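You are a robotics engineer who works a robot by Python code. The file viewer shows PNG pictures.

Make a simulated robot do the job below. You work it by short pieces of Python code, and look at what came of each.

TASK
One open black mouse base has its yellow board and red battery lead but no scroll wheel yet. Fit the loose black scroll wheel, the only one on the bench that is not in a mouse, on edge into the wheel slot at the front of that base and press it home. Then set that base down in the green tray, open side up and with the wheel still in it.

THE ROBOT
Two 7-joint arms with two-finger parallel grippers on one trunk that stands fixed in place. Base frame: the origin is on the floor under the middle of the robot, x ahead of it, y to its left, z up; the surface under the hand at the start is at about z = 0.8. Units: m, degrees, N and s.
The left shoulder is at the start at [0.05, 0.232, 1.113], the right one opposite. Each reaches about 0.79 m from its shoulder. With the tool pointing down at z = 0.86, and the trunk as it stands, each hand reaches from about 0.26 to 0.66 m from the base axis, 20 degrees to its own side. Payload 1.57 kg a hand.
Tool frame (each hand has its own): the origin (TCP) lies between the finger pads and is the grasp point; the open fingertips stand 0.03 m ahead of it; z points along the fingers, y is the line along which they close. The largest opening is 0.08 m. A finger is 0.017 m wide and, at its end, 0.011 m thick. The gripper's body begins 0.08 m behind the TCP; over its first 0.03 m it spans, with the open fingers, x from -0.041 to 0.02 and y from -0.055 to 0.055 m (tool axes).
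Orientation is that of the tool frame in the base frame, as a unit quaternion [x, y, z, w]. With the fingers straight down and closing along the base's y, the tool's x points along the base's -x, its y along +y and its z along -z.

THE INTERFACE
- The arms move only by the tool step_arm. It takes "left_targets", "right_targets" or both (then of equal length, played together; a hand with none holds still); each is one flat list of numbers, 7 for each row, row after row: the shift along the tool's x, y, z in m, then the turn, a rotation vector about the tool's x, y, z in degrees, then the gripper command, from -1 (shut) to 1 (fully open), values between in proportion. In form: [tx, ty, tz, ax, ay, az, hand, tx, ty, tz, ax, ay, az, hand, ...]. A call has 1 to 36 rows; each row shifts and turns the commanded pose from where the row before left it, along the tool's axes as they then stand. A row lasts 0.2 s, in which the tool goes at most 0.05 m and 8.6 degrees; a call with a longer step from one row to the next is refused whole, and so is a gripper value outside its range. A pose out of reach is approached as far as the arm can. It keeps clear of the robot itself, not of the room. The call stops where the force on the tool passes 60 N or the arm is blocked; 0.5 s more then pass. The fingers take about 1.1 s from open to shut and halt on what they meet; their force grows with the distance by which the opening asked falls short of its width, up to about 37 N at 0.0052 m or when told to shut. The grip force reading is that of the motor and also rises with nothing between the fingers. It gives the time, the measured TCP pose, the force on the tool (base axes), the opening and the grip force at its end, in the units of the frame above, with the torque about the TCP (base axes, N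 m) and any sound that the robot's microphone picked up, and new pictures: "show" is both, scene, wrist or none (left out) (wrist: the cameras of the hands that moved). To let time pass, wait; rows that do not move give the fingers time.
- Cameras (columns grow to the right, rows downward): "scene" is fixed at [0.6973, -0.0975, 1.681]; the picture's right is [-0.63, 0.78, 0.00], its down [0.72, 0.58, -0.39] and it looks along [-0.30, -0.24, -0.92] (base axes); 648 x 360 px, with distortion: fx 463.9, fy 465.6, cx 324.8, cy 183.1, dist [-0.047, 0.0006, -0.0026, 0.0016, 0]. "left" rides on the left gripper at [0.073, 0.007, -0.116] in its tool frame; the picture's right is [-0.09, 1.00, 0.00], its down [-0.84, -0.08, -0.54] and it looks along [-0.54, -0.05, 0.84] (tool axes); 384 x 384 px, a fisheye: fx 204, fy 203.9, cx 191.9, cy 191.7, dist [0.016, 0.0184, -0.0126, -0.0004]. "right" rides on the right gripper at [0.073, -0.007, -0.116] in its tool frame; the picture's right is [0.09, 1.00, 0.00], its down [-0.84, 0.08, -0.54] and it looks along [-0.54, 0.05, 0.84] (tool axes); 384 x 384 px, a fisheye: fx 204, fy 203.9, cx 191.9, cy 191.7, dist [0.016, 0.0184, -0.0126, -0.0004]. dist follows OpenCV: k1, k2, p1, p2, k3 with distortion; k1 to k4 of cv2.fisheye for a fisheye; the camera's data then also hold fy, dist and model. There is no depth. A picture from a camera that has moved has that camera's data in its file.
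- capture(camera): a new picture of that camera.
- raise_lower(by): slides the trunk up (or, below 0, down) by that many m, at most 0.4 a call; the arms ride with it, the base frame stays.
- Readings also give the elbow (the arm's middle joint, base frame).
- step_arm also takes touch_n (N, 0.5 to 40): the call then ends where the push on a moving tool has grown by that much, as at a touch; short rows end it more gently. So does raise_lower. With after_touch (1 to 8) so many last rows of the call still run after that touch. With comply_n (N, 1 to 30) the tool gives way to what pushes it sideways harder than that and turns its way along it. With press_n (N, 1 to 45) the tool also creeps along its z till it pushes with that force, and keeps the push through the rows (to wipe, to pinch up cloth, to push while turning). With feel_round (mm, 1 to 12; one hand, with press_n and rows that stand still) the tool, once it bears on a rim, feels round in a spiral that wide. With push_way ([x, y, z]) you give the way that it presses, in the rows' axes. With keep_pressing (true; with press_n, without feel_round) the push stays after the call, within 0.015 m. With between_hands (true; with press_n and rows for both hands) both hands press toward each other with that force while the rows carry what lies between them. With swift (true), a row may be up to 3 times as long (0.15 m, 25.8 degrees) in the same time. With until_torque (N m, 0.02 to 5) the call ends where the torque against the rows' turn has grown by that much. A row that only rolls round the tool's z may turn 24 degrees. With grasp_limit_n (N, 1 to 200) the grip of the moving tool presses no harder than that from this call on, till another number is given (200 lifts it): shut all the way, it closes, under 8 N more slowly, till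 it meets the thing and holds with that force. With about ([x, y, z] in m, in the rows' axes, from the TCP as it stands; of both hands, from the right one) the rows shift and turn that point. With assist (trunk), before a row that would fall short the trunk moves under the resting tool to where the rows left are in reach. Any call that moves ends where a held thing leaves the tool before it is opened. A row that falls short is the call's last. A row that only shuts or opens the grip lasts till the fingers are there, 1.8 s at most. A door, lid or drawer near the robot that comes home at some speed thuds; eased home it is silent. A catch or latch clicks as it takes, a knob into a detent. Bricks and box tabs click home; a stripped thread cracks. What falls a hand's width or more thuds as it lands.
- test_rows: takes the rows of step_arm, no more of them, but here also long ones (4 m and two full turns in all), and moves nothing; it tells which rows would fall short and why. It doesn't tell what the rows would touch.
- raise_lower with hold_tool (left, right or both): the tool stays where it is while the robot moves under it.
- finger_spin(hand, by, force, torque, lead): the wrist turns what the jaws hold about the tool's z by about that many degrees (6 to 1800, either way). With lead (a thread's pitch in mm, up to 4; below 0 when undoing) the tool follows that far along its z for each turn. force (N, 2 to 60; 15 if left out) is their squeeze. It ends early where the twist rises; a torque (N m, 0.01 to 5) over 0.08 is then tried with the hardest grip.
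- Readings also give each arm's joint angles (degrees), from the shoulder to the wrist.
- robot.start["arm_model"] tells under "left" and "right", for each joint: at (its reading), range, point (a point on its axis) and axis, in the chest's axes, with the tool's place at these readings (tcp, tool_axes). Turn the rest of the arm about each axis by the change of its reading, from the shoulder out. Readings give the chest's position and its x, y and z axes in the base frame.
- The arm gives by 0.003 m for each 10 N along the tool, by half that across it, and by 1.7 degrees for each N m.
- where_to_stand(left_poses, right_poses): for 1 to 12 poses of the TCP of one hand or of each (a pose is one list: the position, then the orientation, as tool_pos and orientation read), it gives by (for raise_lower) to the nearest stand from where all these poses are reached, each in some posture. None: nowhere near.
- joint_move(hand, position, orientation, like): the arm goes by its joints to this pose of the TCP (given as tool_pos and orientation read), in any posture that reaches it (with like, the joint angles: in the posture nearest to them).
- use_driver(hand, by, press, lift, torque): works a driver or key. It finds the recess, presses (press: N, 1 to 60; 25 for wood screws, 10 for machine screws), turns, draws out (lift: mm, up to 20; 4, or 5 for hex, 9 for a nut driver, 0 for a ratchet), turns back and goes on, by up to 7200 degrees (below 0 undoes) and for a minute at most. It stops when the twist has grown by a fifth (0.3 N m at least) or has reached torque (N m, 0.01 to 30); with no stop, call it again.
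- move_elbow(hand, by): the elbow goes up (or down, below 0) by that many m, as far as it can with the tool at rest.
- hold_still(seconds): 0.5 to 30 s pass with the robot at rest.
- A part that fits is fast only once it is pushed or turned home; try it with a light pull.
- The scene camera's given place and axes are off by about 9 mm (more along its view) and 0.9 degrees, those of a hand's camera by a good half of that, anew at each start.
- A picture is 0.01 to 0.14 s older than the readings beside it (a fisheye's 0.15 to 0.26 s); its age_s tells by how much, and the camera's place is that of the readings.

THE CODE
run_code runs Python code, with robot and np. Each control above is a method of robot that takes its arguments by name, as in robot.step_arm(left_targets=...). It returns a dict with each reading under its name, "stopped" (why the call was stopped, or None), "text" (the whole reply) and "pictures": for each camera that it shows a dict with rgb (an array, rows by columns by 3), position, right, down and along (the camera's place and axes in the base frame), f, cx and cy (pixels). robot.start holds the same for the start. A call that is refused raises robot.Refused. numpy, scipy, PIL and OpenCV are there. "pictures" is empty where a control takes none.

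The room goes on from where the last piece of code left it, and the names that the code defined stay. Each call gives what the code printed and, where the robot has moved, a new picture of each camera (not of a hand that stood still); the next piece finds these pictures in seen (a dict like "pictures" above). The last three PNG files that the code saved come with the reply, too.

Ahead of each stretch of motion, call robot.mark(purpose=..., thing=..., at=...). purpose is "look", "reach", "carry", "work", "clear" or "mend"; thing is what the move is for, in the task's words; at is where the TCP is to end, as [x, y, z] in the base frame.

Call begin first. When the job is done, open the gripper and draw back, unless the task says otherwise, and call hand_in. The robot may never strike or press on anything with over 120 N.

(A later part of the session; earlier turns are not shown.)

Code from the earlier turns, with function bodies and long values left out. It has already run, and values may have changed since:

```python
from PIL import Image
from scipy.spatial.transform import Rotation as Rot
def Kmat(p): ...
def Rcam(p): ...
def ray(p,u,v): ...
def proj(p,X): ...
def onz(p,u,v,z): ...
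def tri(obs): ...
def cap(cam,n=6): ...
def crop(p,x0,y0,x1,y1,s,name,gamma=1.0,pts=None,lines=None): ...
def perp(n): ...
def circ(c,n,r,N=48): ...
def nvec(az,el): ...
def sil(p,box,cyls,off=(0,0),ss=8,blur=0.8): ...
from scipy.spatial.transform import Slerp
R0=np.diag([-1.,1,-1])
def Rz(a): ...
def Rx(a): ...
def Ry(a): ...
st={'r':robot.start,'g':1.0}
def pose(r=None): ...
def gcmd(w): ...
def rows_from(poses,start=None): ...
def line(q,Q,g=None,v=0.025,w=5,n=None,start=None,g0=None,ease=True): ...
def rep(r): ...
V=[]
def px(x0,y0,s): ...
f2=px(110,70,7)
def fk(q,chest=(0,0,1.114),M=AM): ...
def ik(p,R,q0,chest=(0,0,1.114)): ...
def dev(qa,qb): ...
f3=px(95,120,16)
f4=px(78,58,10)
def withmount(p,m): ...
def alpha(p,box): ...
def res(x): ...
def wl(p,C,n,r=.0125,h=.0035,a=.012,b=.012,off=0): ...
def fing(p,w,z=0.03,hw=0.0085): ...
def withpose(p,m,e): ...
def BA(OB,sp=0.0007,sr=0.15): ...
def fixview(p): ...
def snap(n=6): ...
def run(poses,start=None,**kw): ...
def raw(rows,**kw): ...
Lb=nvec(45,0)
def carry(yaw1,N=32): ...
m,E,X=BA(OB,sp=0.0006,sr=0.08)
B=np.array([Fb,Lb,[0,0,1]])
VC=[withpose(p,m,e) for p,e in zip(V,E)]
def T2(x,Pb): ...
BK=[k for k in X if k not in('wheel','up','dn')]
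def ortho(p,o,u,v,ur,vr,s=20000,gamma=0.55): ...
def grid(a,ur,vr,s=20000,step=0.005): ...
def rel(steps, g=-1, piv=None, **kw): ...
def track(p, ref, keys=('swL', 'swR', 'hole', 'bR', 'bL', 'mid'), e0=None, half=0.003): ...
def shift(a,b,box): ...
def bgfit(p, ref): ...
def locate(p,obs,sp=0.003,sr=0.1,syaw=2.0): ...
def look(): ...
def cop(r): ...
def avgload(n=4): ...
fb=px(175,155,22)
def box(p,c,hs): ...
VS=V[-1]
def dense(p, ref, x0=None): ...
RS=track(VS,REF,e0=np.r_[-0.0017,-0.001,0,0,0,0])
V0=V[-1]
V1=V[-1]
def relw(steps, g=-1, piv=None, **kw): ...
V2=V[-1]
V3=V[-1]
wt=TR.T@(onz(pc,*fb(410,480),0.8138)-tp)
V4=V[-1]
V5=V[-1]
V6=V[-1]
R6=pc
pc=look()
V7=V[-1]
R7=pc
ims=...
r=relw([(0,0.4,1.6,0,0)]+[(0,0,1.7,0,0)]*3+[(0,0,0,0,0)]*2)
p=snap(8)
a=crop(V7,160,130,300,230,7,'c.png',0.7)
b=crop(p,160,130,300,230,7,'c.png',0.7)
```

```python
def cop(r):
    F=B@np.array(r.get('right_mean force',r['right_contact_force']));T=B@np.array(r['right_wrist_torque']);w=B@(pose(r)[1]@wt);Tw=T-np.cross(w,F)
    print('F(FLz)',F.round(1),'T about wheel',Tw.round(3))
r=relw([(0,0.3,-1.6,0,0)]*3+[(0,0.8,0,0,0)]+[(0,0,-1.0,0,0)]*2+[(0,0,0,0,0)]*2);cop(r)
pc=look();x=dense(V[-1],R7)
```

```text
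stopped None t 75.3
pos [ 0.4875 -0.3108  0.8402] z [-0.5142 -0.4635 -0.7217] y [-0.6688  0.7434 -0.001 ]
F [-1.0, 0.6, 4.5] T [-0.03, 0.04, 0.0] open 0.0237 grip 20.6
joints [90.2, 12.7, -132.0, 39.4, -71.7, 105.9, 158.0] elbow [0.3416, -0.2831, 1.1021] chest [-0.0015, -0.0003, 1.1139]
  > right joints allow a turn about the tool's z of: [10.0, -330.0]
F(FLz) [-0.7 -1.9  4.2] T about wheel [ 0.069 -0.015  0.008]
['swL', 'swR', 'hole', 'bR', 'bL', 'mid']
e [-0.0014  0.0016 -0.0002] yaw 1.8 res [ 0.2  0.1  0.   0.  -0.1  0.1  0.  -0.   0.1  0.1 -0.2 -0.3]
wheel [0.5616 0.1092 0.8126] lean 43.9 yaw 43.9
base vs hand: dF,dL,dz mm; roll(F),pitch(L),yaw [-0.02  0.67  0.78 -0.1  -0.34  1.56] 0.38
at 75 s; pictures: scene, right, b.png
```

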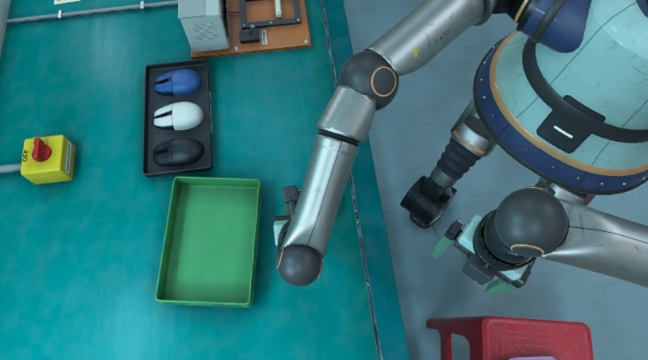

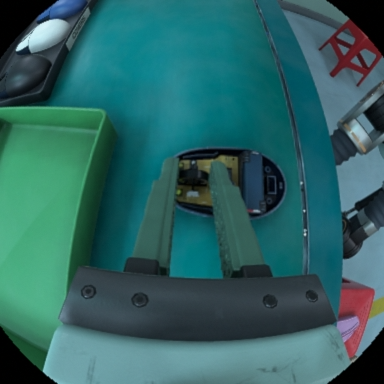

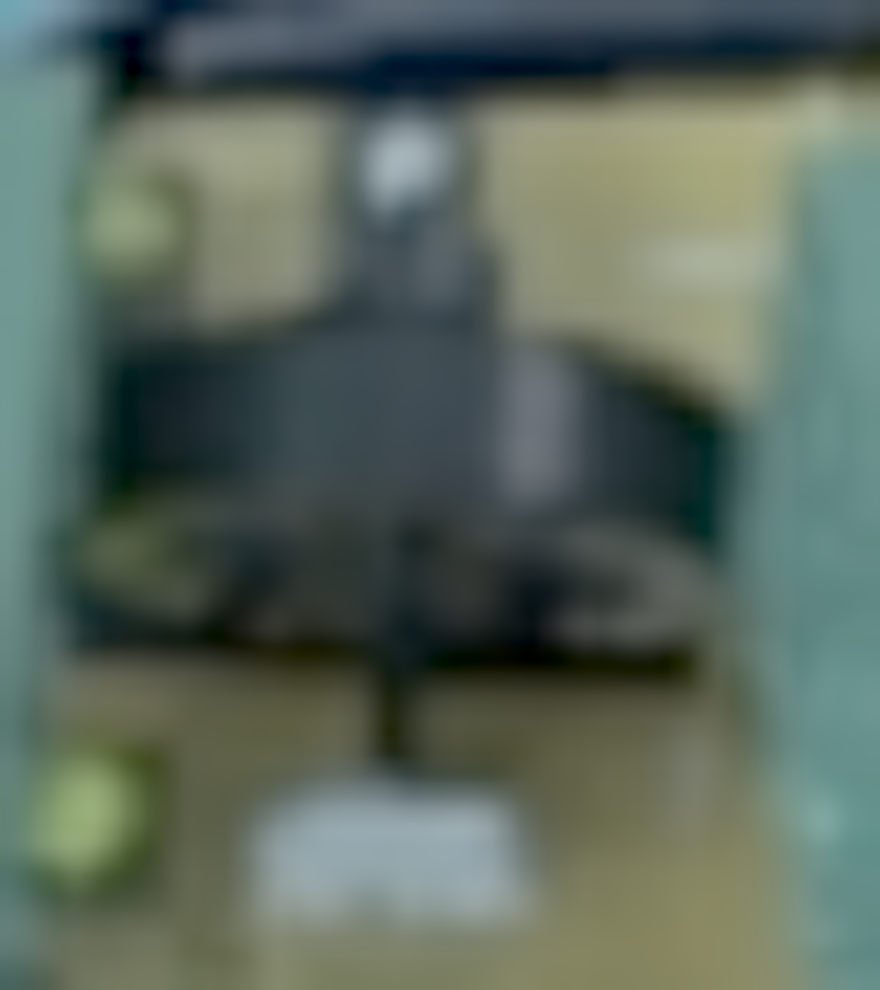

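```python
V8=V[-1]
r=relw([(0,1.0,-0.1,0,0)]*3+[(0,0,0,0,0)]*3);cop(r)
pc=look();x=dense(V[-1],R7)
for bx_ in [(186,188,201,200),(262,162,284,210),(92,92,122,125),(197,167,204,180)]: print(shift(V8,V[-1],bx_))
```

```text
stopped None t 76.6
pos [ 0.4888 -0.3111  0.8396] z [-0.5149 -0.4642 -0.7207] y [-0.6699  0.7425  0.0003]
F [-1.5, -0.9, 1.8] T [-0.03, 0.04, -0.01] open 0.0237 grip 20.7
joints [90.0, 12.3, -132.0, 38.6, -71.8, 106.0, 157.7] elbow [0.3385, -0.2795, 1.0982] chest [-0.0014, -0.0004, 1.1139]
  > right joints allow a turn about the tool's z of: [10.0, -330.0]
F(FLz) [-0.1 -1.9  2.7] T about wheel [ 0.043  0.003 -0.011]
['swL', 'swR', 'hole', 'bR', 'bL', 'mid']
e [-0.003   0.002   0.0004] yaw 1.74 res [ 0.1  0.2  0.1 -0.2  0.1  0.  -0.1 -0.   0.2  0.1 -0.2 -0.2]
wheel [0.5617 0.1094 0.813 ] lean 43.9 yaw 43.8
base vs hand: dF,dL,dz mm; roll(F),pitch(L),yaw [-0.08  0.59  0.98  0.44 -0.63  1.64] 0.3
[ 0.1757 -0.0922]
[-0.0033 -0.2403]
[ 1.0122 -1.6942]
[ 0.0034 -0.0058]
at 77 s; pictures: scene, b.png
```

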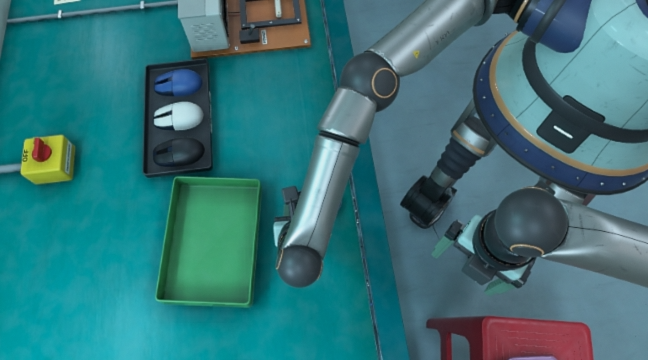

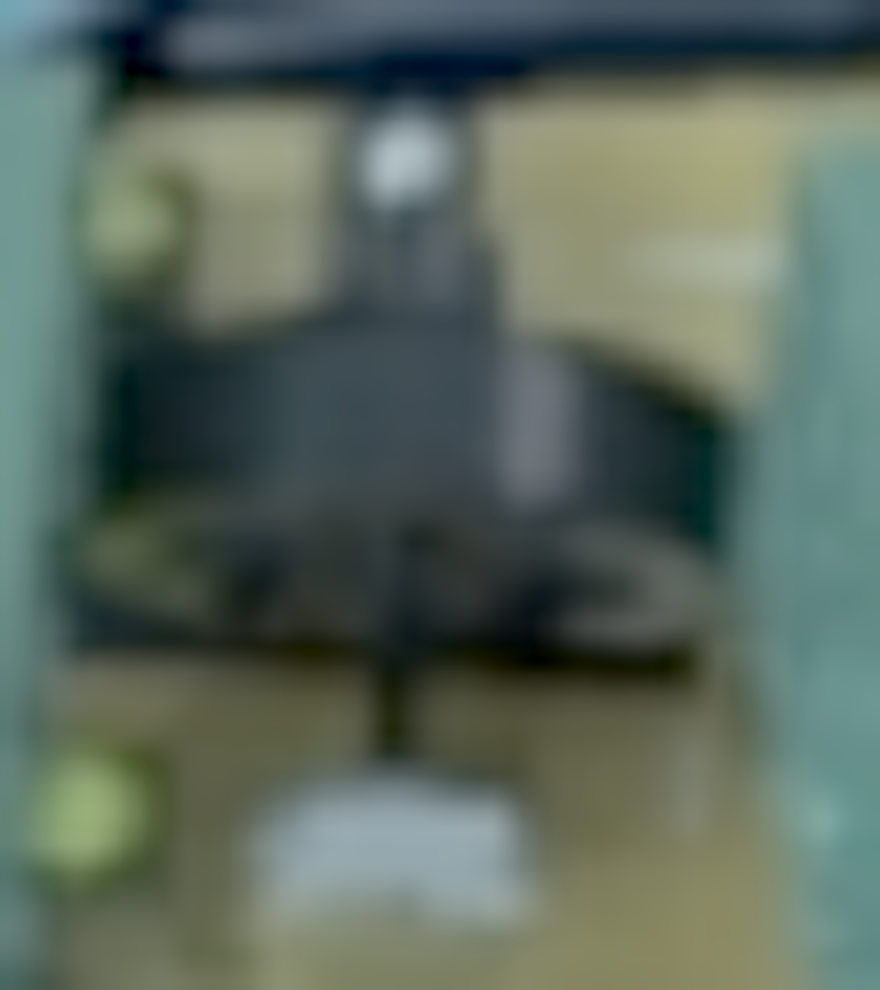

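```python
import time;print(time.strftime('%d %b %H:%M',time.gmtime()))
idx={id(v):i for i,v in enumerate(V)}
print({k:idx[id(v)] for k,v in dict(VS=VS,V0=V0,V1=V1,V2=V2,V3=V3,V4=V4,V5=V5,V6=V6,V7=V7,V8=V8).items()})
for i in range(idx[id(VS)]-6,len(V)):
    print(i,end=' ');dense(V[i],RS,np.r_[0,2 if i<idx[id(VS)] else 0,0,0,0,0])
    print('      fingers',shift(V3,V[i],(158,154,171,172)).round(2),shift(V3,V[i],(215,225,262,250)).round(2),'wheel',shift(V3,V[i],(197,167,204,180)).round(2))
```

```text
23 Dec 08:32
{'VS': 28, 'V0': 31, 'V1': 32, 'V2': 35, 'V3': 36, 'V4': 38, 'V5': 39, 'V6': 40, 'V7': 42, 'V8': 44}
22 base vs hand: dF,dL,dz mm; roll(F),pitch(L),yaw [-0.21  2.57  0.72  0.11 -0.07 -1.65] 0.93
      fingers [-0.14  0.02] [-0.17  0.56] wheel [0.39 1.06]
23 base vs hand: dF,dL,dz mm; roll(F),pitch(L),yaw [-0.22  2.39  0.67  0.18  0.16 -0.83] 0.97
      fingers [-0.13 -0.04] [-0.13  0.52] wheel [0.42 1.11]
24 base vs hand: dF,dL,dz mm; roll(F),pitch(L),yaw [-0.21  2.28  0.47  0.64  0.72 -0.84] 0.83
      fingers [-0.    0.15] [-0.4   0.88] wheel [0.31 1.2 ]
25 base vs hand: dF,dL,dz mm; roll(F),pitch(L),yaw [-0.27  1.9   1.74  0.4   1.23 -0.38] 0.62
      fingers [-0.02  0.16] [-0.38  0.9 ] wheel [0.39 0.67]
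26 base vs hand: dF,dL,dz mm; roll(F),pitch(L),yaw [-0.35  2.07  3.37 -1.23 -0.08 -1.14] 0.91
      fingers [-0.05  0.2 ] [-0.38  0.9 ] wheel [0.59 0.35]
27 base vs hand: dF,dL,dz mm; roll(F),pitch(L),yaw [ 0.31  1.98 -2.18 -0.36  0.06 -1.4 ] 0.58
      fingers [-0.02  0.07] [-0.39  0.75] wheel [0.27 0.45]
28 base vs hand: dF,dL,dz mm; roll(F),pitch(L),yaw [0. 0. 0. 0. 0. 0.] 0.0
      fingers [-0.04  0.51] [-0.38  0.64] wheel [0.35 0.49]
29 base vs hand: dF,dL,dz mm; roll(F),pitch(L),yaw [-0.14 -0.14  0.58  0.52  0.33 -0.32] 0.53
      fingers [-0.02  0.43] [-0.39  0.67] wheel [0.42 0.12]
30 base vs hand: dF,dL,dz mm; roll(F),pitch(L),yaw [-0.12 -0.71 -1.68  3.11 -2.58  0.52] 0.84
      fingers [-0.06  0.45] [-0.41  0.58] wheel [0.33 0.1 ]
31 base vs hand: dF,dL,dz mm; roll(F),pitch(L),yaw [-0.   -0.61 -0.34  1.45 -0.5   0.07] 0.41
      fingers [0.   0.37] [-0.38  0.63] wheel [0.38 0.08]
32 base vs hand: dF,dL,dz mm; roll(F),pitch(L),yaw [-0.1   1.15  1.15  0.68 -0.26 -0.63] 0.8
      fingers [0.04 0.18] [-0.36  0.75] wheel [0.5  0.05]
33 base vs hand: dF,dL,dz mm; roll(F),pitch(L),yaw [ 0.93  2.53  0.84  0.05 -0.13 -3.06] 1.26
Traceback (most recent call last):
  File "code65", line 7, in <module>
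    print('      fingers',shift(V3,V[i],(158,154,171,172)).round(2),shift(V3,V[i],(215,225,262,250)).round(2),'wheel',shift(V3,V[i],(197,167,204,180)).round(2))
                          ~~~~~^^^^^^^^^^^^^^^^^^^^^^^^^^^
  File "code32", line 6, in shift
    Wm=np.array([[1,0,x0],[0,1,y0]],np.float32);_,Wm=cv2.findTransformECC(A[y0:y1,x0:x1],Bm,Wm,cv2.MOTION_TRANSLATION,(3,100,1e-6),None,1);return Wm[:,2]-[x0,y0]
                                                     ~~~~~~~~~~~~~~~~~~~~^^^^^^^^^^^^^^^^^^^^^^^^^^^^^^^^^^^^^^^^^^^^^^^^^^^^^^^^^^^^^^^^^
cv2.error: OpenCV(4.12.0) /io/opencv/modules/video/src/ecc.cpp:589: error: (-7:Iterations do not converge) The algorithm stopped before its convergence. The correlation is going to be minimized. Images may be uncorrelated or non-overlapped in function 'findTransformECC'
at 77 s; pictures: none, as the robot has not moved
```

```python
r=relw([(0,-0.3,1.0,0,0),(0,0,0.8,0,0),(0,0.7,0,0,0.4),(0,0.7,0,0,0.4),(0,0,0,0,0),(0,0,0,0,0)]);cop(r)
st['e']=st['e']-np.r_[0.001,0.001,0,0,0,0]
pc=look();x=dense(V[-1],R7);V9=V[-1];R9=pc
```

```text
stopped None t 77.9
pos [ 0.4897 -0.3086  0.8415] z [-0.5067 -0.4682 -0.7239] y [-0.6796  0.7335  0.0013]
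F [-0.3, 0.8, -1.3] T [0.01, -0.05, -0.01] open 0.0237 grip 21.1
joints [90.5, 12.4, -131.9, 39.7, -71.9, 105.7, 157.7] elbow [0.3408, -0.2809, 1.1012] chest [-0.0011, -0.0005, 1.1139]
  > right joints allow a turn about the tool's z of: [10.0, -330.0]
F(FLz) [-0.3  0.4  0.2] T about wheel [ 0.036 -0.036 -0.005]
['swL', 'swR', 'hole', 'bR', 'bL', 'mid']
e [-0.0035 -0.0005 -0.0002] yaw 0.87 res [ 0.2  0.  -0.  -0.1  0.   0.2  0.  -0.1  0.1  0.  -0.3 -0.1]
wheel [0.5616 0.1095 0.8137] lean 43.7 yaw 43.7
base vs hand: dF,dL,dz mm; roll(F),pitch(L),yaw [ 0.06  0.48  0.17  0.42 -0.56  1.71] 0.4
at 78 s; pictures: scene, b.png
```

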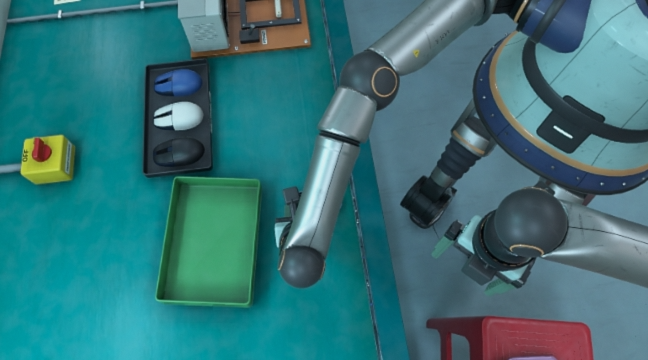

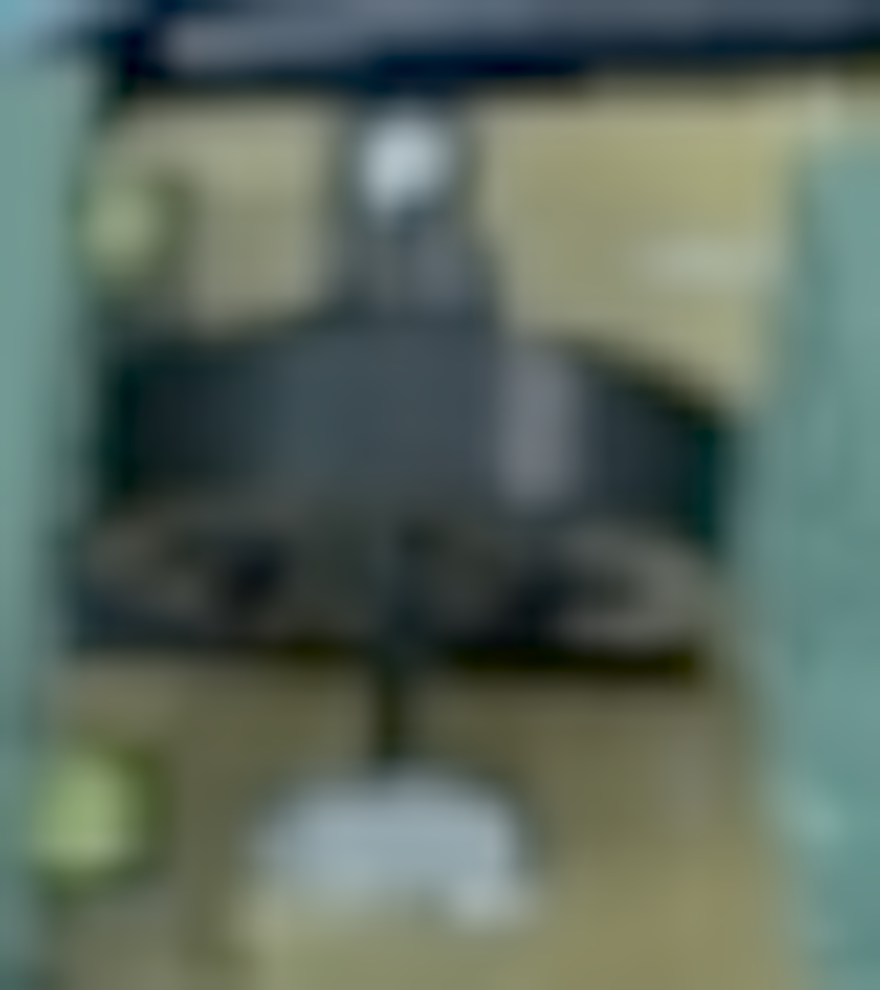

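```python
r=relw([(0,0,1.4,0,0)]*3+[(0,0,0,0,0)]*2);print(r['right_mean force'])
p=snap(8);x=dense(p,R9)
for bx_ in [(186,188,201,200),(262,162,284,210),(92,92,122,125),(197,167,204,180)]: print(shift(V9,p,bx_))
crop(p,175,155,215,200,22,'b.png',0.55);
```

```text
stopped None t 79.0
pos [ 0.4896 -0.3095  0.8454] z [-0.5067 -0.4682 -0.7239] y [-0.6796  0.7335  0.0013]
F [-0.3, 0.0, -0.5] T [0.01, 0.0, 0.02] open 0.0237 grip 21.2
joints [91.0, 12.6, -131.9, 39.9, -71.9, 106.1, 157.6] elbow [0.3434, -0.2814, 1.1039] chest [-0.0011, -0.0005, 1.1139]
  > right joints allow a turn about the tool's z of: [10.0, -330.0]
[-0.52, -0.04, 0.25]
base vs hand: dF,dL,dz mm; roll(F),pitch(L),yaw [ 0.04  0.32 -0.3   1.99 -2.47 -0.  ] 0.85
[ 0.0363 -0.2107]
[-2.1872  1.5129]
[2.7967 3.0728]
[0.0204 0.0178]
at 79 s; pictures: scene, right, b.png
```

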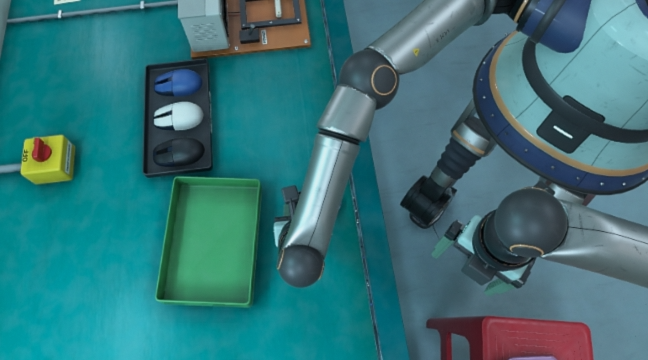

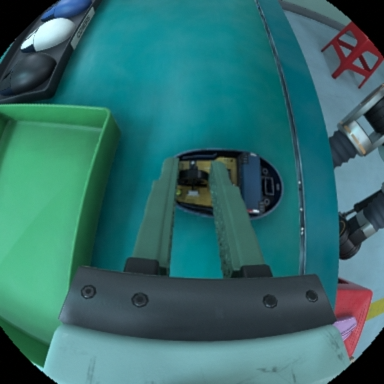

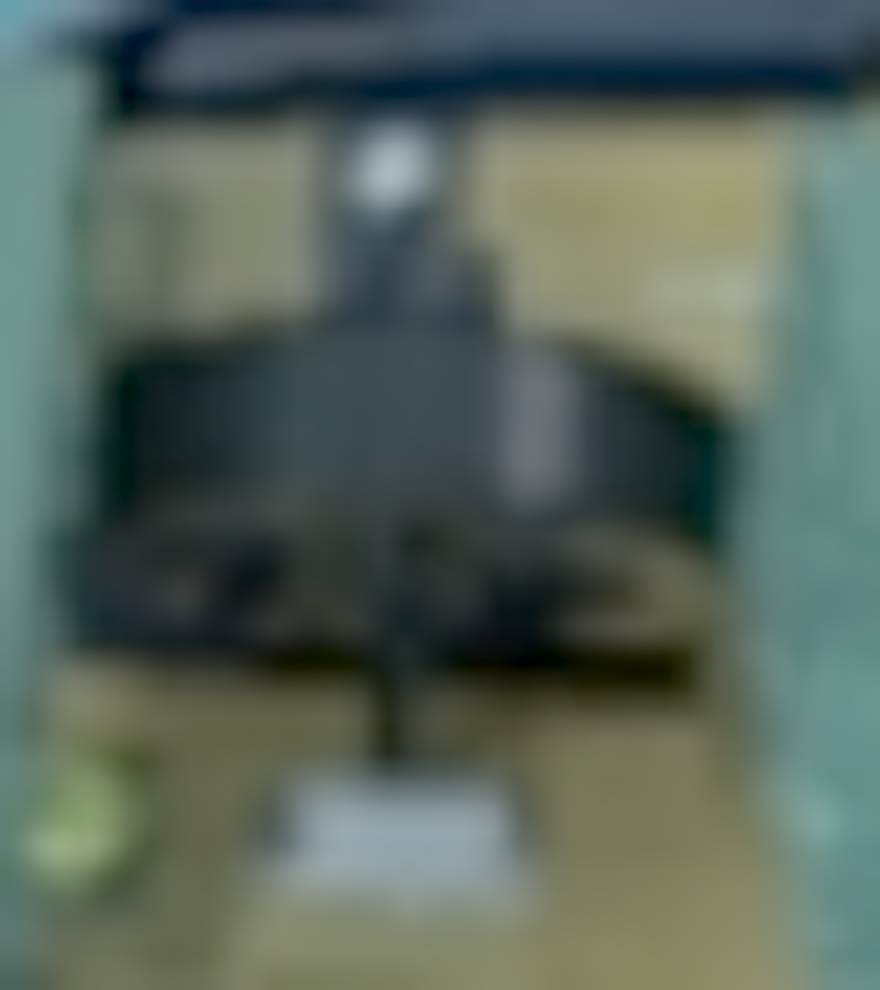

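```python
print('ribs',B@tri([(VC[2],*f2(226,412)),(VC[4],*f4(174,616)),(VC[3],*f3(18,183))])[0],B@tri([(VC[2],*f2(634,455)),(VC[4],*f4(546,535)),(VC[3],*f3(918,68))])[0])
g=gcmd(0.034)
robot.mark(purpose='clear',thing='scroll wheel',at=[0.49,-0.309,0.842])
r=relw([(0,0,-1.3,0,0)]*3+[(0,0,0,0,0),(0,0,0,0,0,g),(0,0,0,0,0,g)])
pc=look();x=dense(V[-1],R9);V10=V[-1]
for bx_ in [(186,188,201,200),(262,162,284,210),(92,92,122,125),(197,167,204,180)]: print(shift(V9,V10,bx_))
```

```text
ribs [0.5417 0.0843 0.8061] [0.5418 0.1364 0.8063]
stopped None t 80.5
pos [ 0.4902 -0.3094  0.8415] z [-0.5067 -0.4682 -0.7239] y [-0.6796  0.7335  0.0013]
F [-0.9, 0.8, 0.4] T [0.01, -0.03, 0.01] open 0.0335 grip 0.0
joints [90.3, 12.3, -131.9, 39.2, -72.0, 105.8, 157.4] elbow [0.3445, -0.2792, 1.1016] chest [-0.0011, -0.0005, 1.1139]
  > right joints allow a turn about the tool's z of: [10.0, -330.0]
['swL', 'hole', 'bR', 'bL', 'mid']
e [-0.0032  0.0009 -0.0003] yaw 1.46 res [ 0.1  0.1  0.   0.2 -0.1 -0.1  0.1  0.1 -0.1 -0.2]
wheel [0.5619 0.1096 0.8138] lean 43.7 yaw 44.3
base vs hand: dF,dL,dz mm; roll(F),pitch(L),yaw [-0.3   0.03  0.14 -0.23 -0.07 -0.53] 0.82
[ 0.0672 -0.4907]
[0.2176 0.5462]
[ 1.2644 -0.011 ]
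[ 0.2134 -0.1765]
at 81 s; pictures: scene, right, b.png
```

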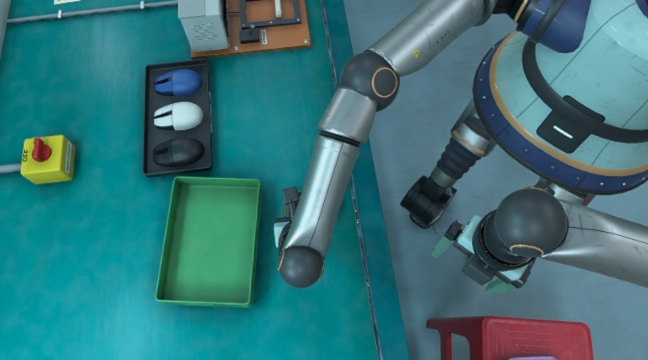

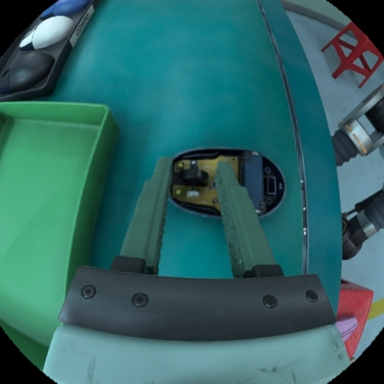

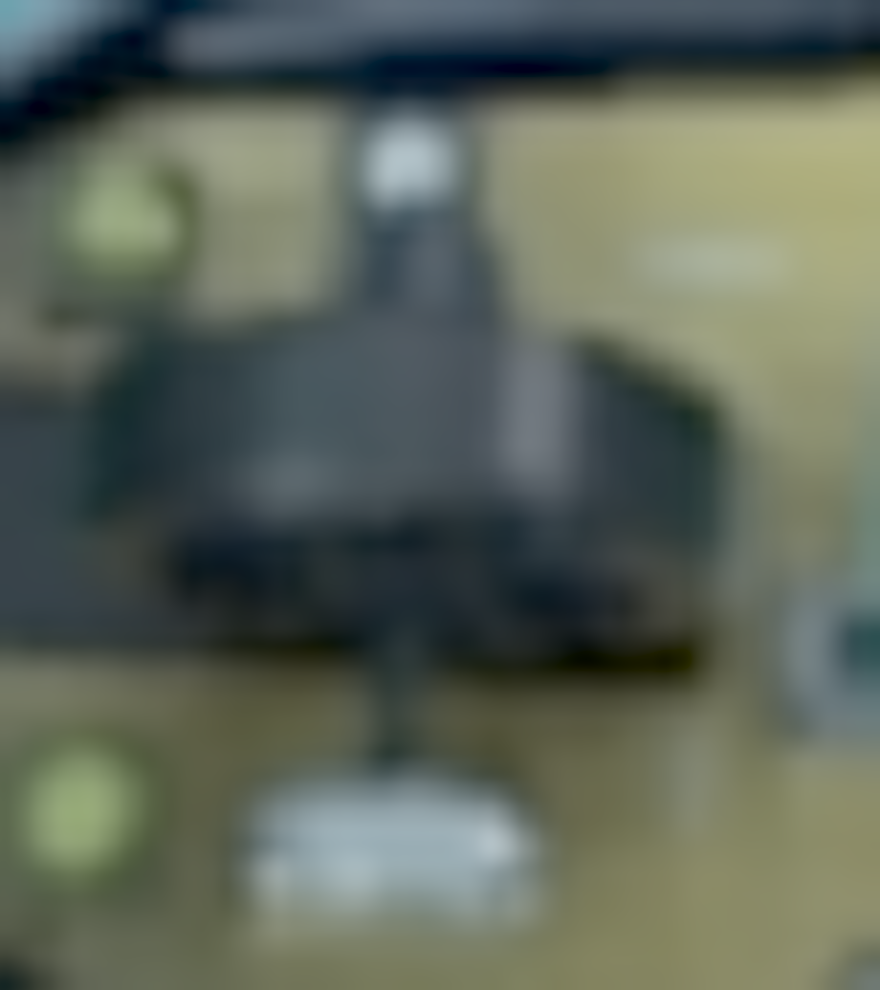

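```python
def toworld(p,pc):
    Rw=p['tool'][1]@pc['tool'][1].T; return lambda Xm:p['tool'][0]+Rw@(np.array(Xm)-pc['tool'][0])
Wf=toworld(V10,pc);tip=np.array([0,0,0.03])
goal=Wf(B.T@[0.5613,0.1123,0.8115]);print(goal)
S0=V10['tool'];t0=S0[0]+S0[1]@tip;Rp=Rz(133.5)@R0
sl=Slerp([0,1],Rot.from_matrix([S0[1],Rp]));g=gcmd(0.036)
pth=[(S0[0]+[0,0,0.005],S0[1],st['g']),(S0[0]+[0,0,0.016],S0[1],st['g'])]
N=19;a=t0+[0,0,0.016];b=goal+[0,0,0.020]
for i in range(1,N+1):
    t=i/N;s=3*t*t-2*t**3;R=sl(min(s,1)).as_matrix();q=a+(b-a)*s;q[2]+=0.016*np.sin(np.pi*t**0.6);pth.append((q-R@tip,R,st['g']))
print(robot.test_rows(right_targets=rows_from(pth,S0))['text'])
robot.mark(purpose='reach',thing='scroll wheel axle and encoder',at=[float(x) for x in goal+[0,0,.03]])
r=run(pth,start=S0)
p=snap(8);p0=withmount(p,m)
crop(p0,145,135,245,245,9,'a.png',0.6,pts=proj(p0,np.array([Wf(X[k]) for k in BK])))
crop(p0,168,135,222,190,18,'b.png',0.55);
```

```text
[ 0.4793 -0.3181  0.8118]
every row is in reach
stopped None t 85.0
pos [ 0.4787 -0.316   0.863 ] z [-0.0029  0.0034 -1.    ] y [-0.7212 -0.6927 -0.0003]
F [-0.8, 0.1, -0.3] T [0.01, 0.0, -0.02] open 0.0335 grip 0.0
joints [102.8, 52.6, -116.4, 89.9, -81.9, 74.0, 80.6] elbow [0.239, -0.4513, 1.1464] chest [-0.0002, -0.0007, 1.114]
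  > right joints allow a turn about the tool's z of: [90.0, -250.0]
at 85 s; pictures: scene, right, a.png, b.png
```

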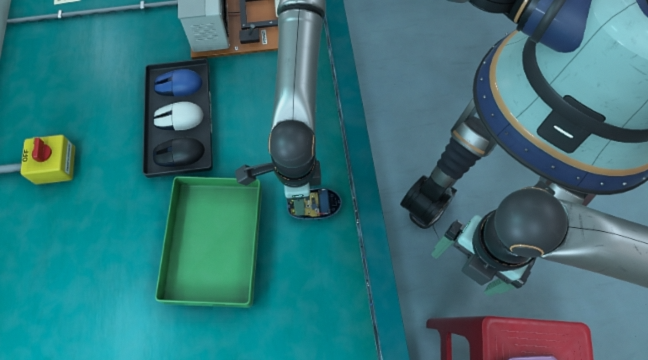

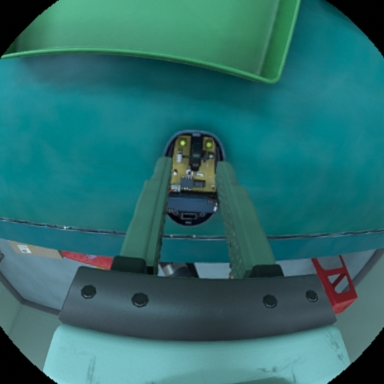

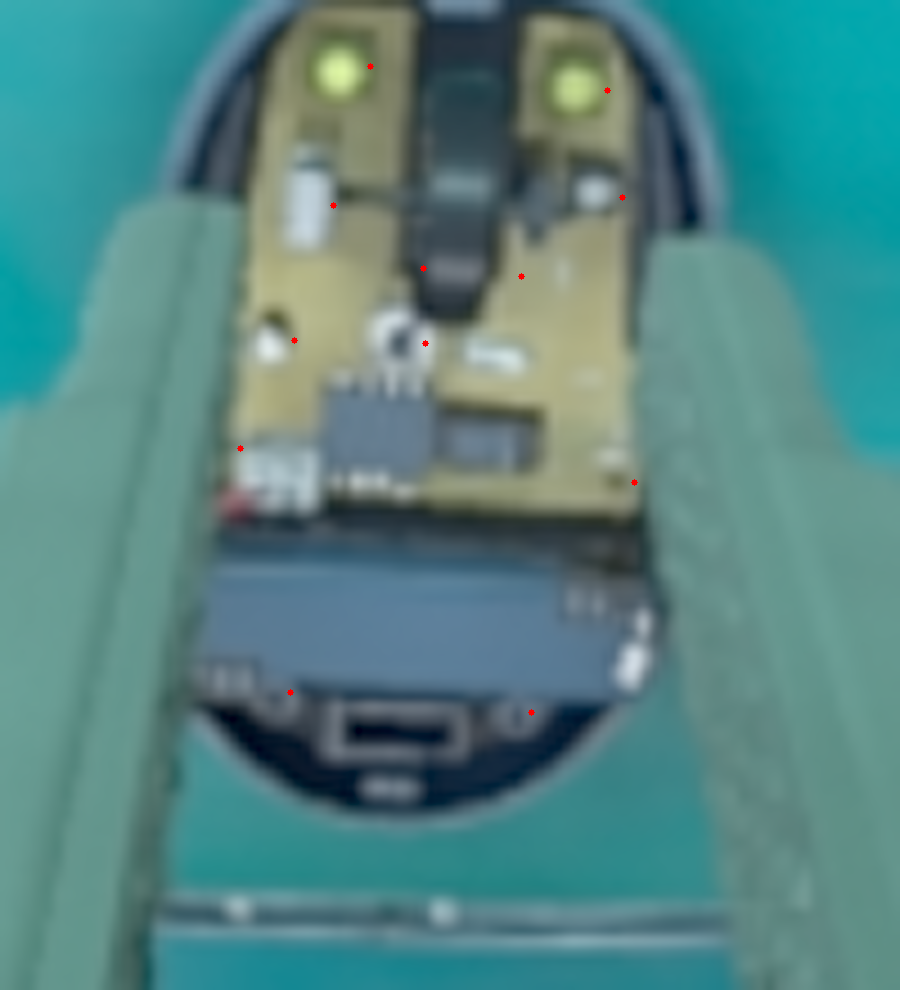

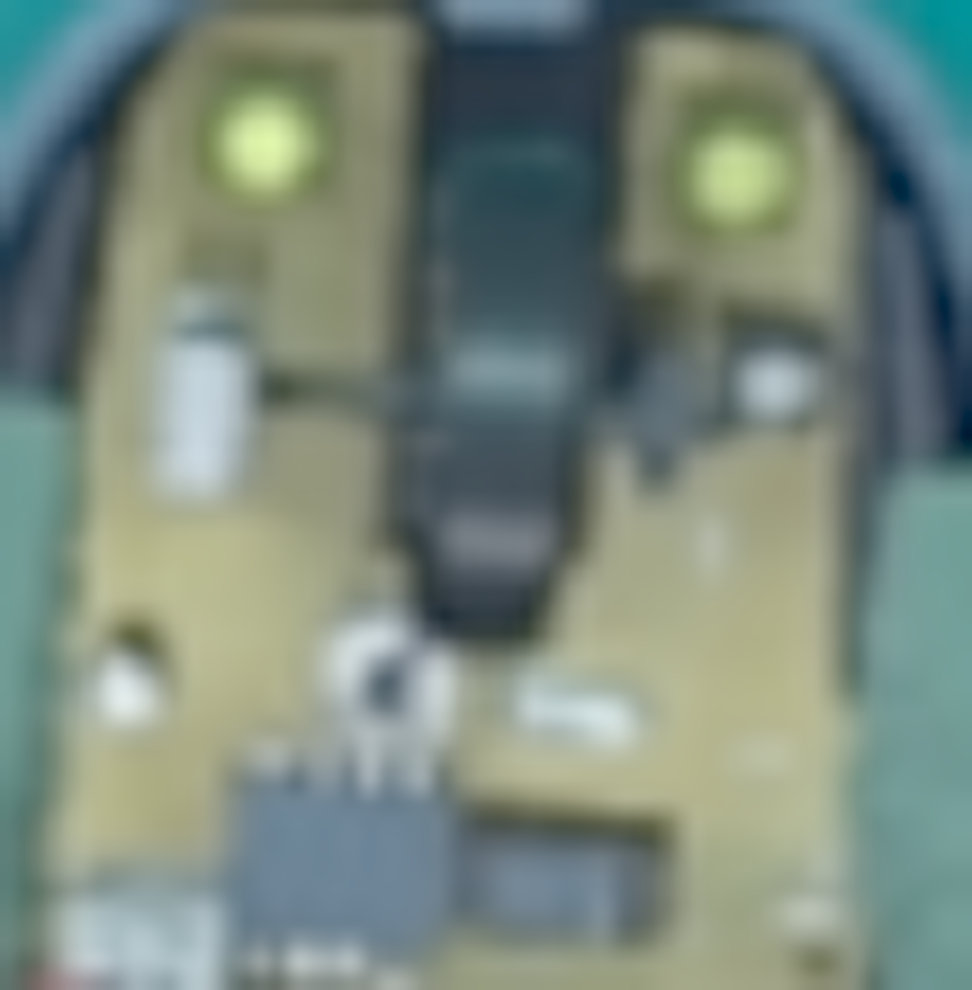

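```python
fc=px(168,135,18);fd=px(145,135,9)
obs=dict(swL=fc(266,144),swR=fc(735,176),mid=fc(772,384),enc=fc(202,412),dpi=fc(385,684),cap=fc(127,690),hole=fc(815,962),bR=fd(514,716),tab=fc(512,8))
V11=V[-1];R11=locate(V11,obs)
tp,TR=R11['tool'];print('tip',B@(tp+TR@tip),'yaw',np.degrees(np.arctan2(-TR[0,1],TR[1,1])))
c=B.T@[0.5618,0.1095,0.8130]
crop(R11,168,135,222,190,18,'a.png',0.55,lines=wl(R11,c,Lb,r=.012,h=.003,a=.0142,b=.0107))
print('axle',B@tri([(R11,*fc(300,385)),(R9,*fb(388,730))])[0])
Rq=Rz(135)@R0;tg=B.T@[0.5613,0.1123,0.8118]-Rq@tip
r=run(line(tg,Rq,n=8,start=R11['tool']),start=R11['tool'],touch_n=2)
p=snap(8);pc=track(p,R11,keys=('swL','swR','dpi','tab'),e0=st['e']);tp,TR=pc['tool'];print('tip',B@(tp+TR@tip))
crop(pc,165,140,225,200,16,'b.png',0.55);V12=p;R12=pc
```

```text
e [-0.0044 -0.0017  0.0003] yaw 0.72 res [ 0.  -0.1  0.3  0.4  0.1  0.6 -0.4  0.4  0.1  0.3 -0.1 -0.1 -0.1  0.
  0.1 -0.5 -0.1 -1. ]
tip [0.5602 0.1108 0.8322] yaw 134.4208452698086
axle [0.562  0.1187 0.813 ]
stopped None t 86.9
pos [ 0.481  -0.3159  0.8418] z [ 0. -0. -1.] y [-0.7181 -0.6959  0.    ]
F [-0.9, 0.2, 1.4] T [0.01, 0.01, 0.01] open 0.0335 grip 0.1
joints [100.0, 51.5, -116.7, 88.2, -82.8, 71.5, 80.0] elbow [0.2468, -0.4525, 1.1392] chest [-0.0003, -0.0007, 1.1141]
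  > right joints allow a turn about the tool's z of: [90.0, -250.0]
['swL', 'swR', 'dpi', 'tab']
e [-0.0045 -0.0007 -0.0009] yaw 1.61 res [-0.2  0.2  0.   0.2  0.1 -0.3  0.1 -0.1]
tip [0.5611 0.1133 0.8105]
at 87 s; pictures: scene, right, a.png, b.png
```

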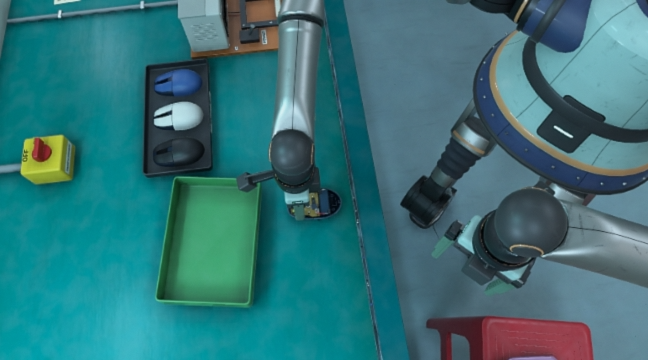

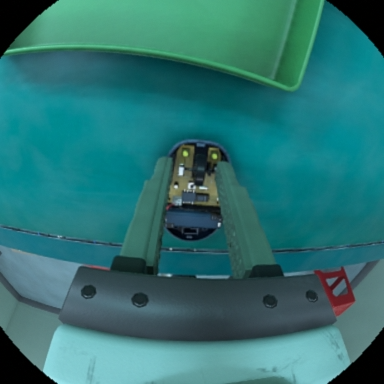

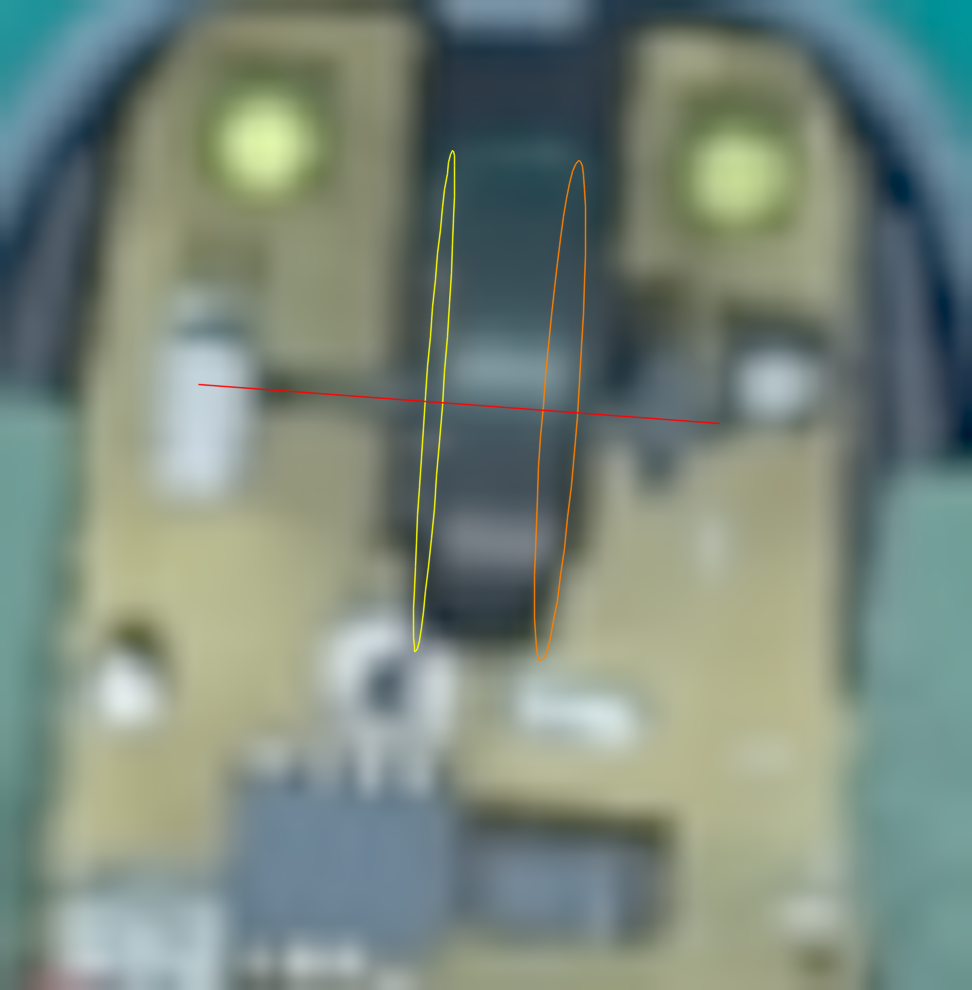

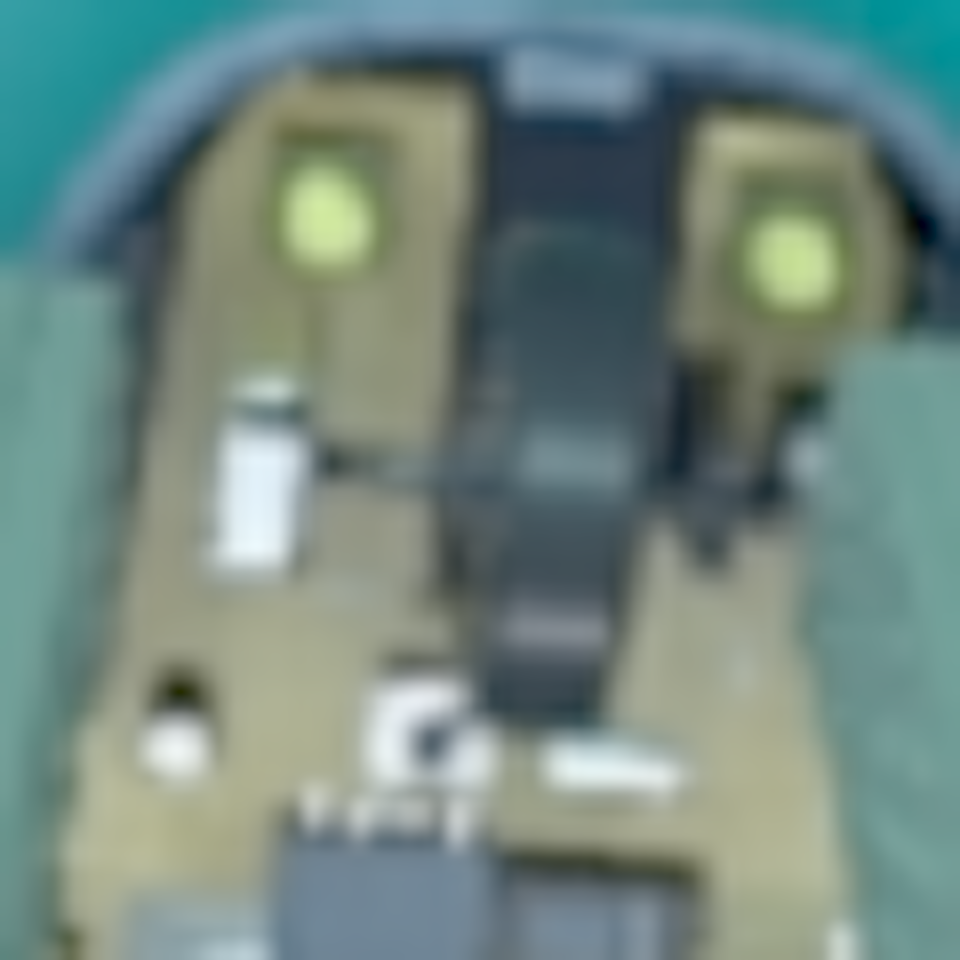

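```python
robot.mark(purpose='work',thing='scroll wheel, press it home along its axle',at=[0.480,-0.317,0.842])
sh=TR.T@(B.T@[0.0002,-0.001,0.0007])
r=raw([[*sh,0,0,0,st['g']],[0,0,0,0,0,0,st['g']],[0,0,0,0,0,0,-1],[0,0,0,0,0,0,-1],[0,0,0,0,0,0,-1]],grasp_limit_n=14)
print(r['right_mean force'])
p=snap(8);pc=track(p,R12,keys=('dpi','tab','swL'),e0=st['e']);tp,TR=pc['tool'];print('tip',B@(tp+TR@tip))
crop(pc,165,140,225,200,16,'b.png',0.55);V13=p
for bx_ in [(194,141,208,149),(186,181,209,192),(196,176,204,186)]: print(shift(V12,p,bx_))
```

```text
stopped None t 92.9
pos [ 0.4806 -0.3161  0.8421] z [-0.0008 -0.0018 -1.    ] y [-0.7181 -0.6959  0.0018]
F [0.1, -1.1, 0.2] T [0.0, -0.05, 0.02] open 0.0253 grip 11.2
joints [100.0, 51.6, -116.6, 88.5, -83.1, 71.7, 80.2] elbow [0.2463, -0.4515, 1.1374] chest [-0.0002, -0.0007, 1.114]
  > right joints allow a turn about the tool's z of: [90.0, -250.0]
  > heard: pop
[0.04, 0.1, 0.76]
['dpi', 'tab', 'swL']
e [-0.0042 -0.001  -0.0006] yaw 1.58 res [ 0.   0.2 -0.3  0.   0.3 -0.2]
tip [0.5611 0.1123 0.8104]
[-1.187  -0.2699]
[-1.4272 -0.0537]
[-2.4491 -0.3329]
at 95 s; pictures: scene, right, b.png
```

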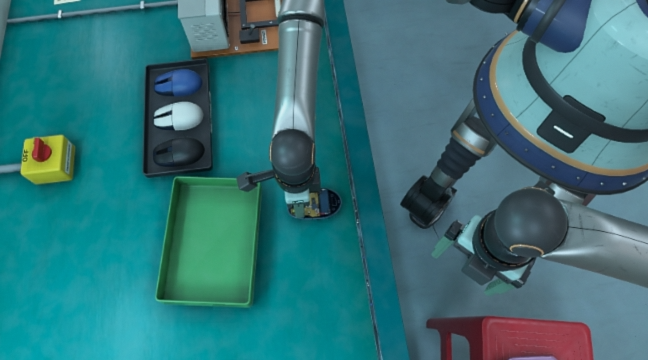

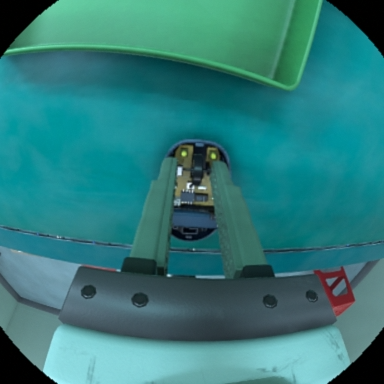

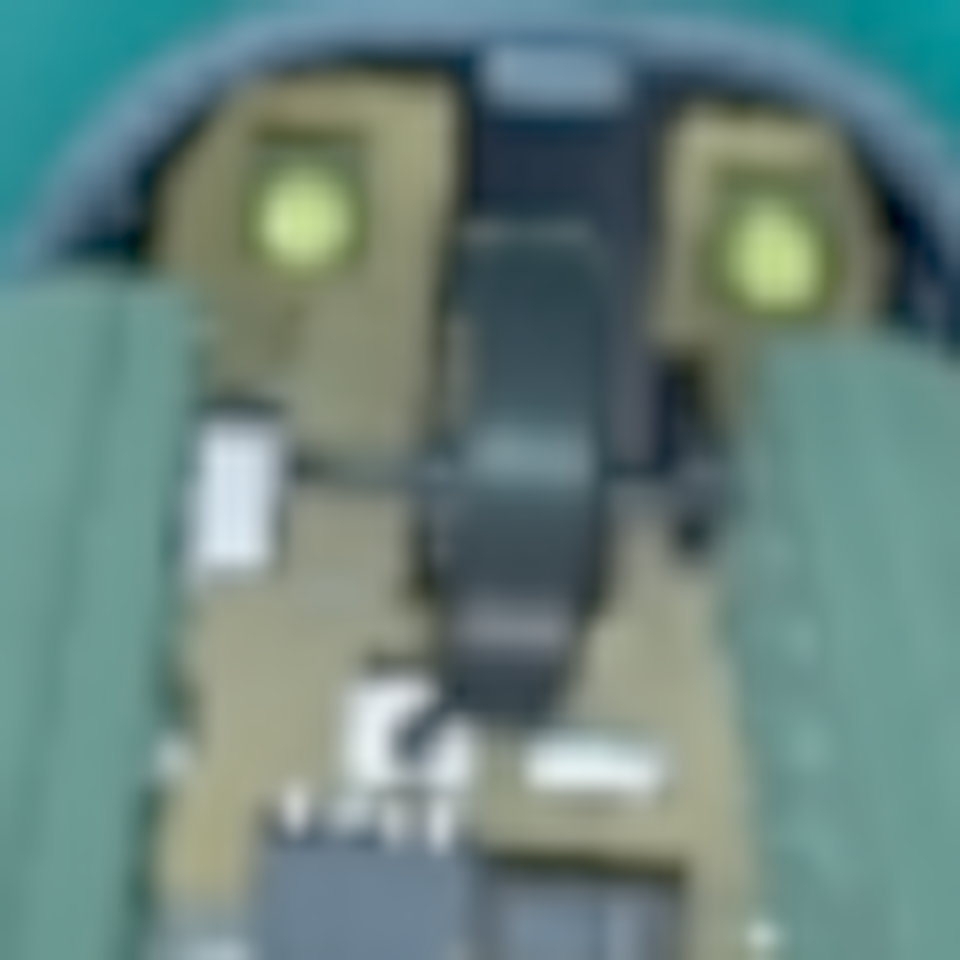

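```python
g=gcmd(0.031)
r=raw([[0,0,0,0,0,0,g],[0,0,0,0,0,0,g]])
p=snap(8);pc=track(p,R12,keys=('dpi','tab','swL','swR'),e0=st['e']);tp,TR=pc['tool'];print('tip',B@(tp+TR@tip))
crop(pc,165,140,225,200,16,'b.png',0.55);V14=p;R14=pc
for bx_ in [(194,141,208,149),(186,187,209,192),(197,163,204,184)]: print(shift(V12,p,bx_),shift(V12,V13,bx_))
```

```text
stopped None t 97.8
pos [ 0.4809 -0.3157  0.842 ] z [ 0. -0. -1.] y [-0.7181 -0.6959  0.    ]
F [0.5, 0.6, 1.9] T [0.06, -0.06, -0.01] open 0.0318 grip 0.3
joints [99.9, 51.7, -116.6, 88.5, -83.1, 71.5, 80.2] elbow [0.2463, -0.4515, 1.1374] chest [-0.0003, -0.0006, 1.1141]
  > right joints allow a turn about the tool's z of: [90.0, -250.0]
['dpi', 'tab', 'swL', 'swR']
e [-0.004   0.0008 -0.0003] yaw 2.85 res [ 0.   0.  -0.5 -0.1  0.1 -0.1  0.3  0.3]
tip [0.5605 0.1145 0.8106]
[ 2.5518 -0.5151] [-1.187  -0.2699]
[ 1.217  -0.2142] [-1.1493 -0.0176]
[ 0.5864 -0.7485] [-2.4962 -0.1701]
at 98 s; pictures: scene, right, b.png
```

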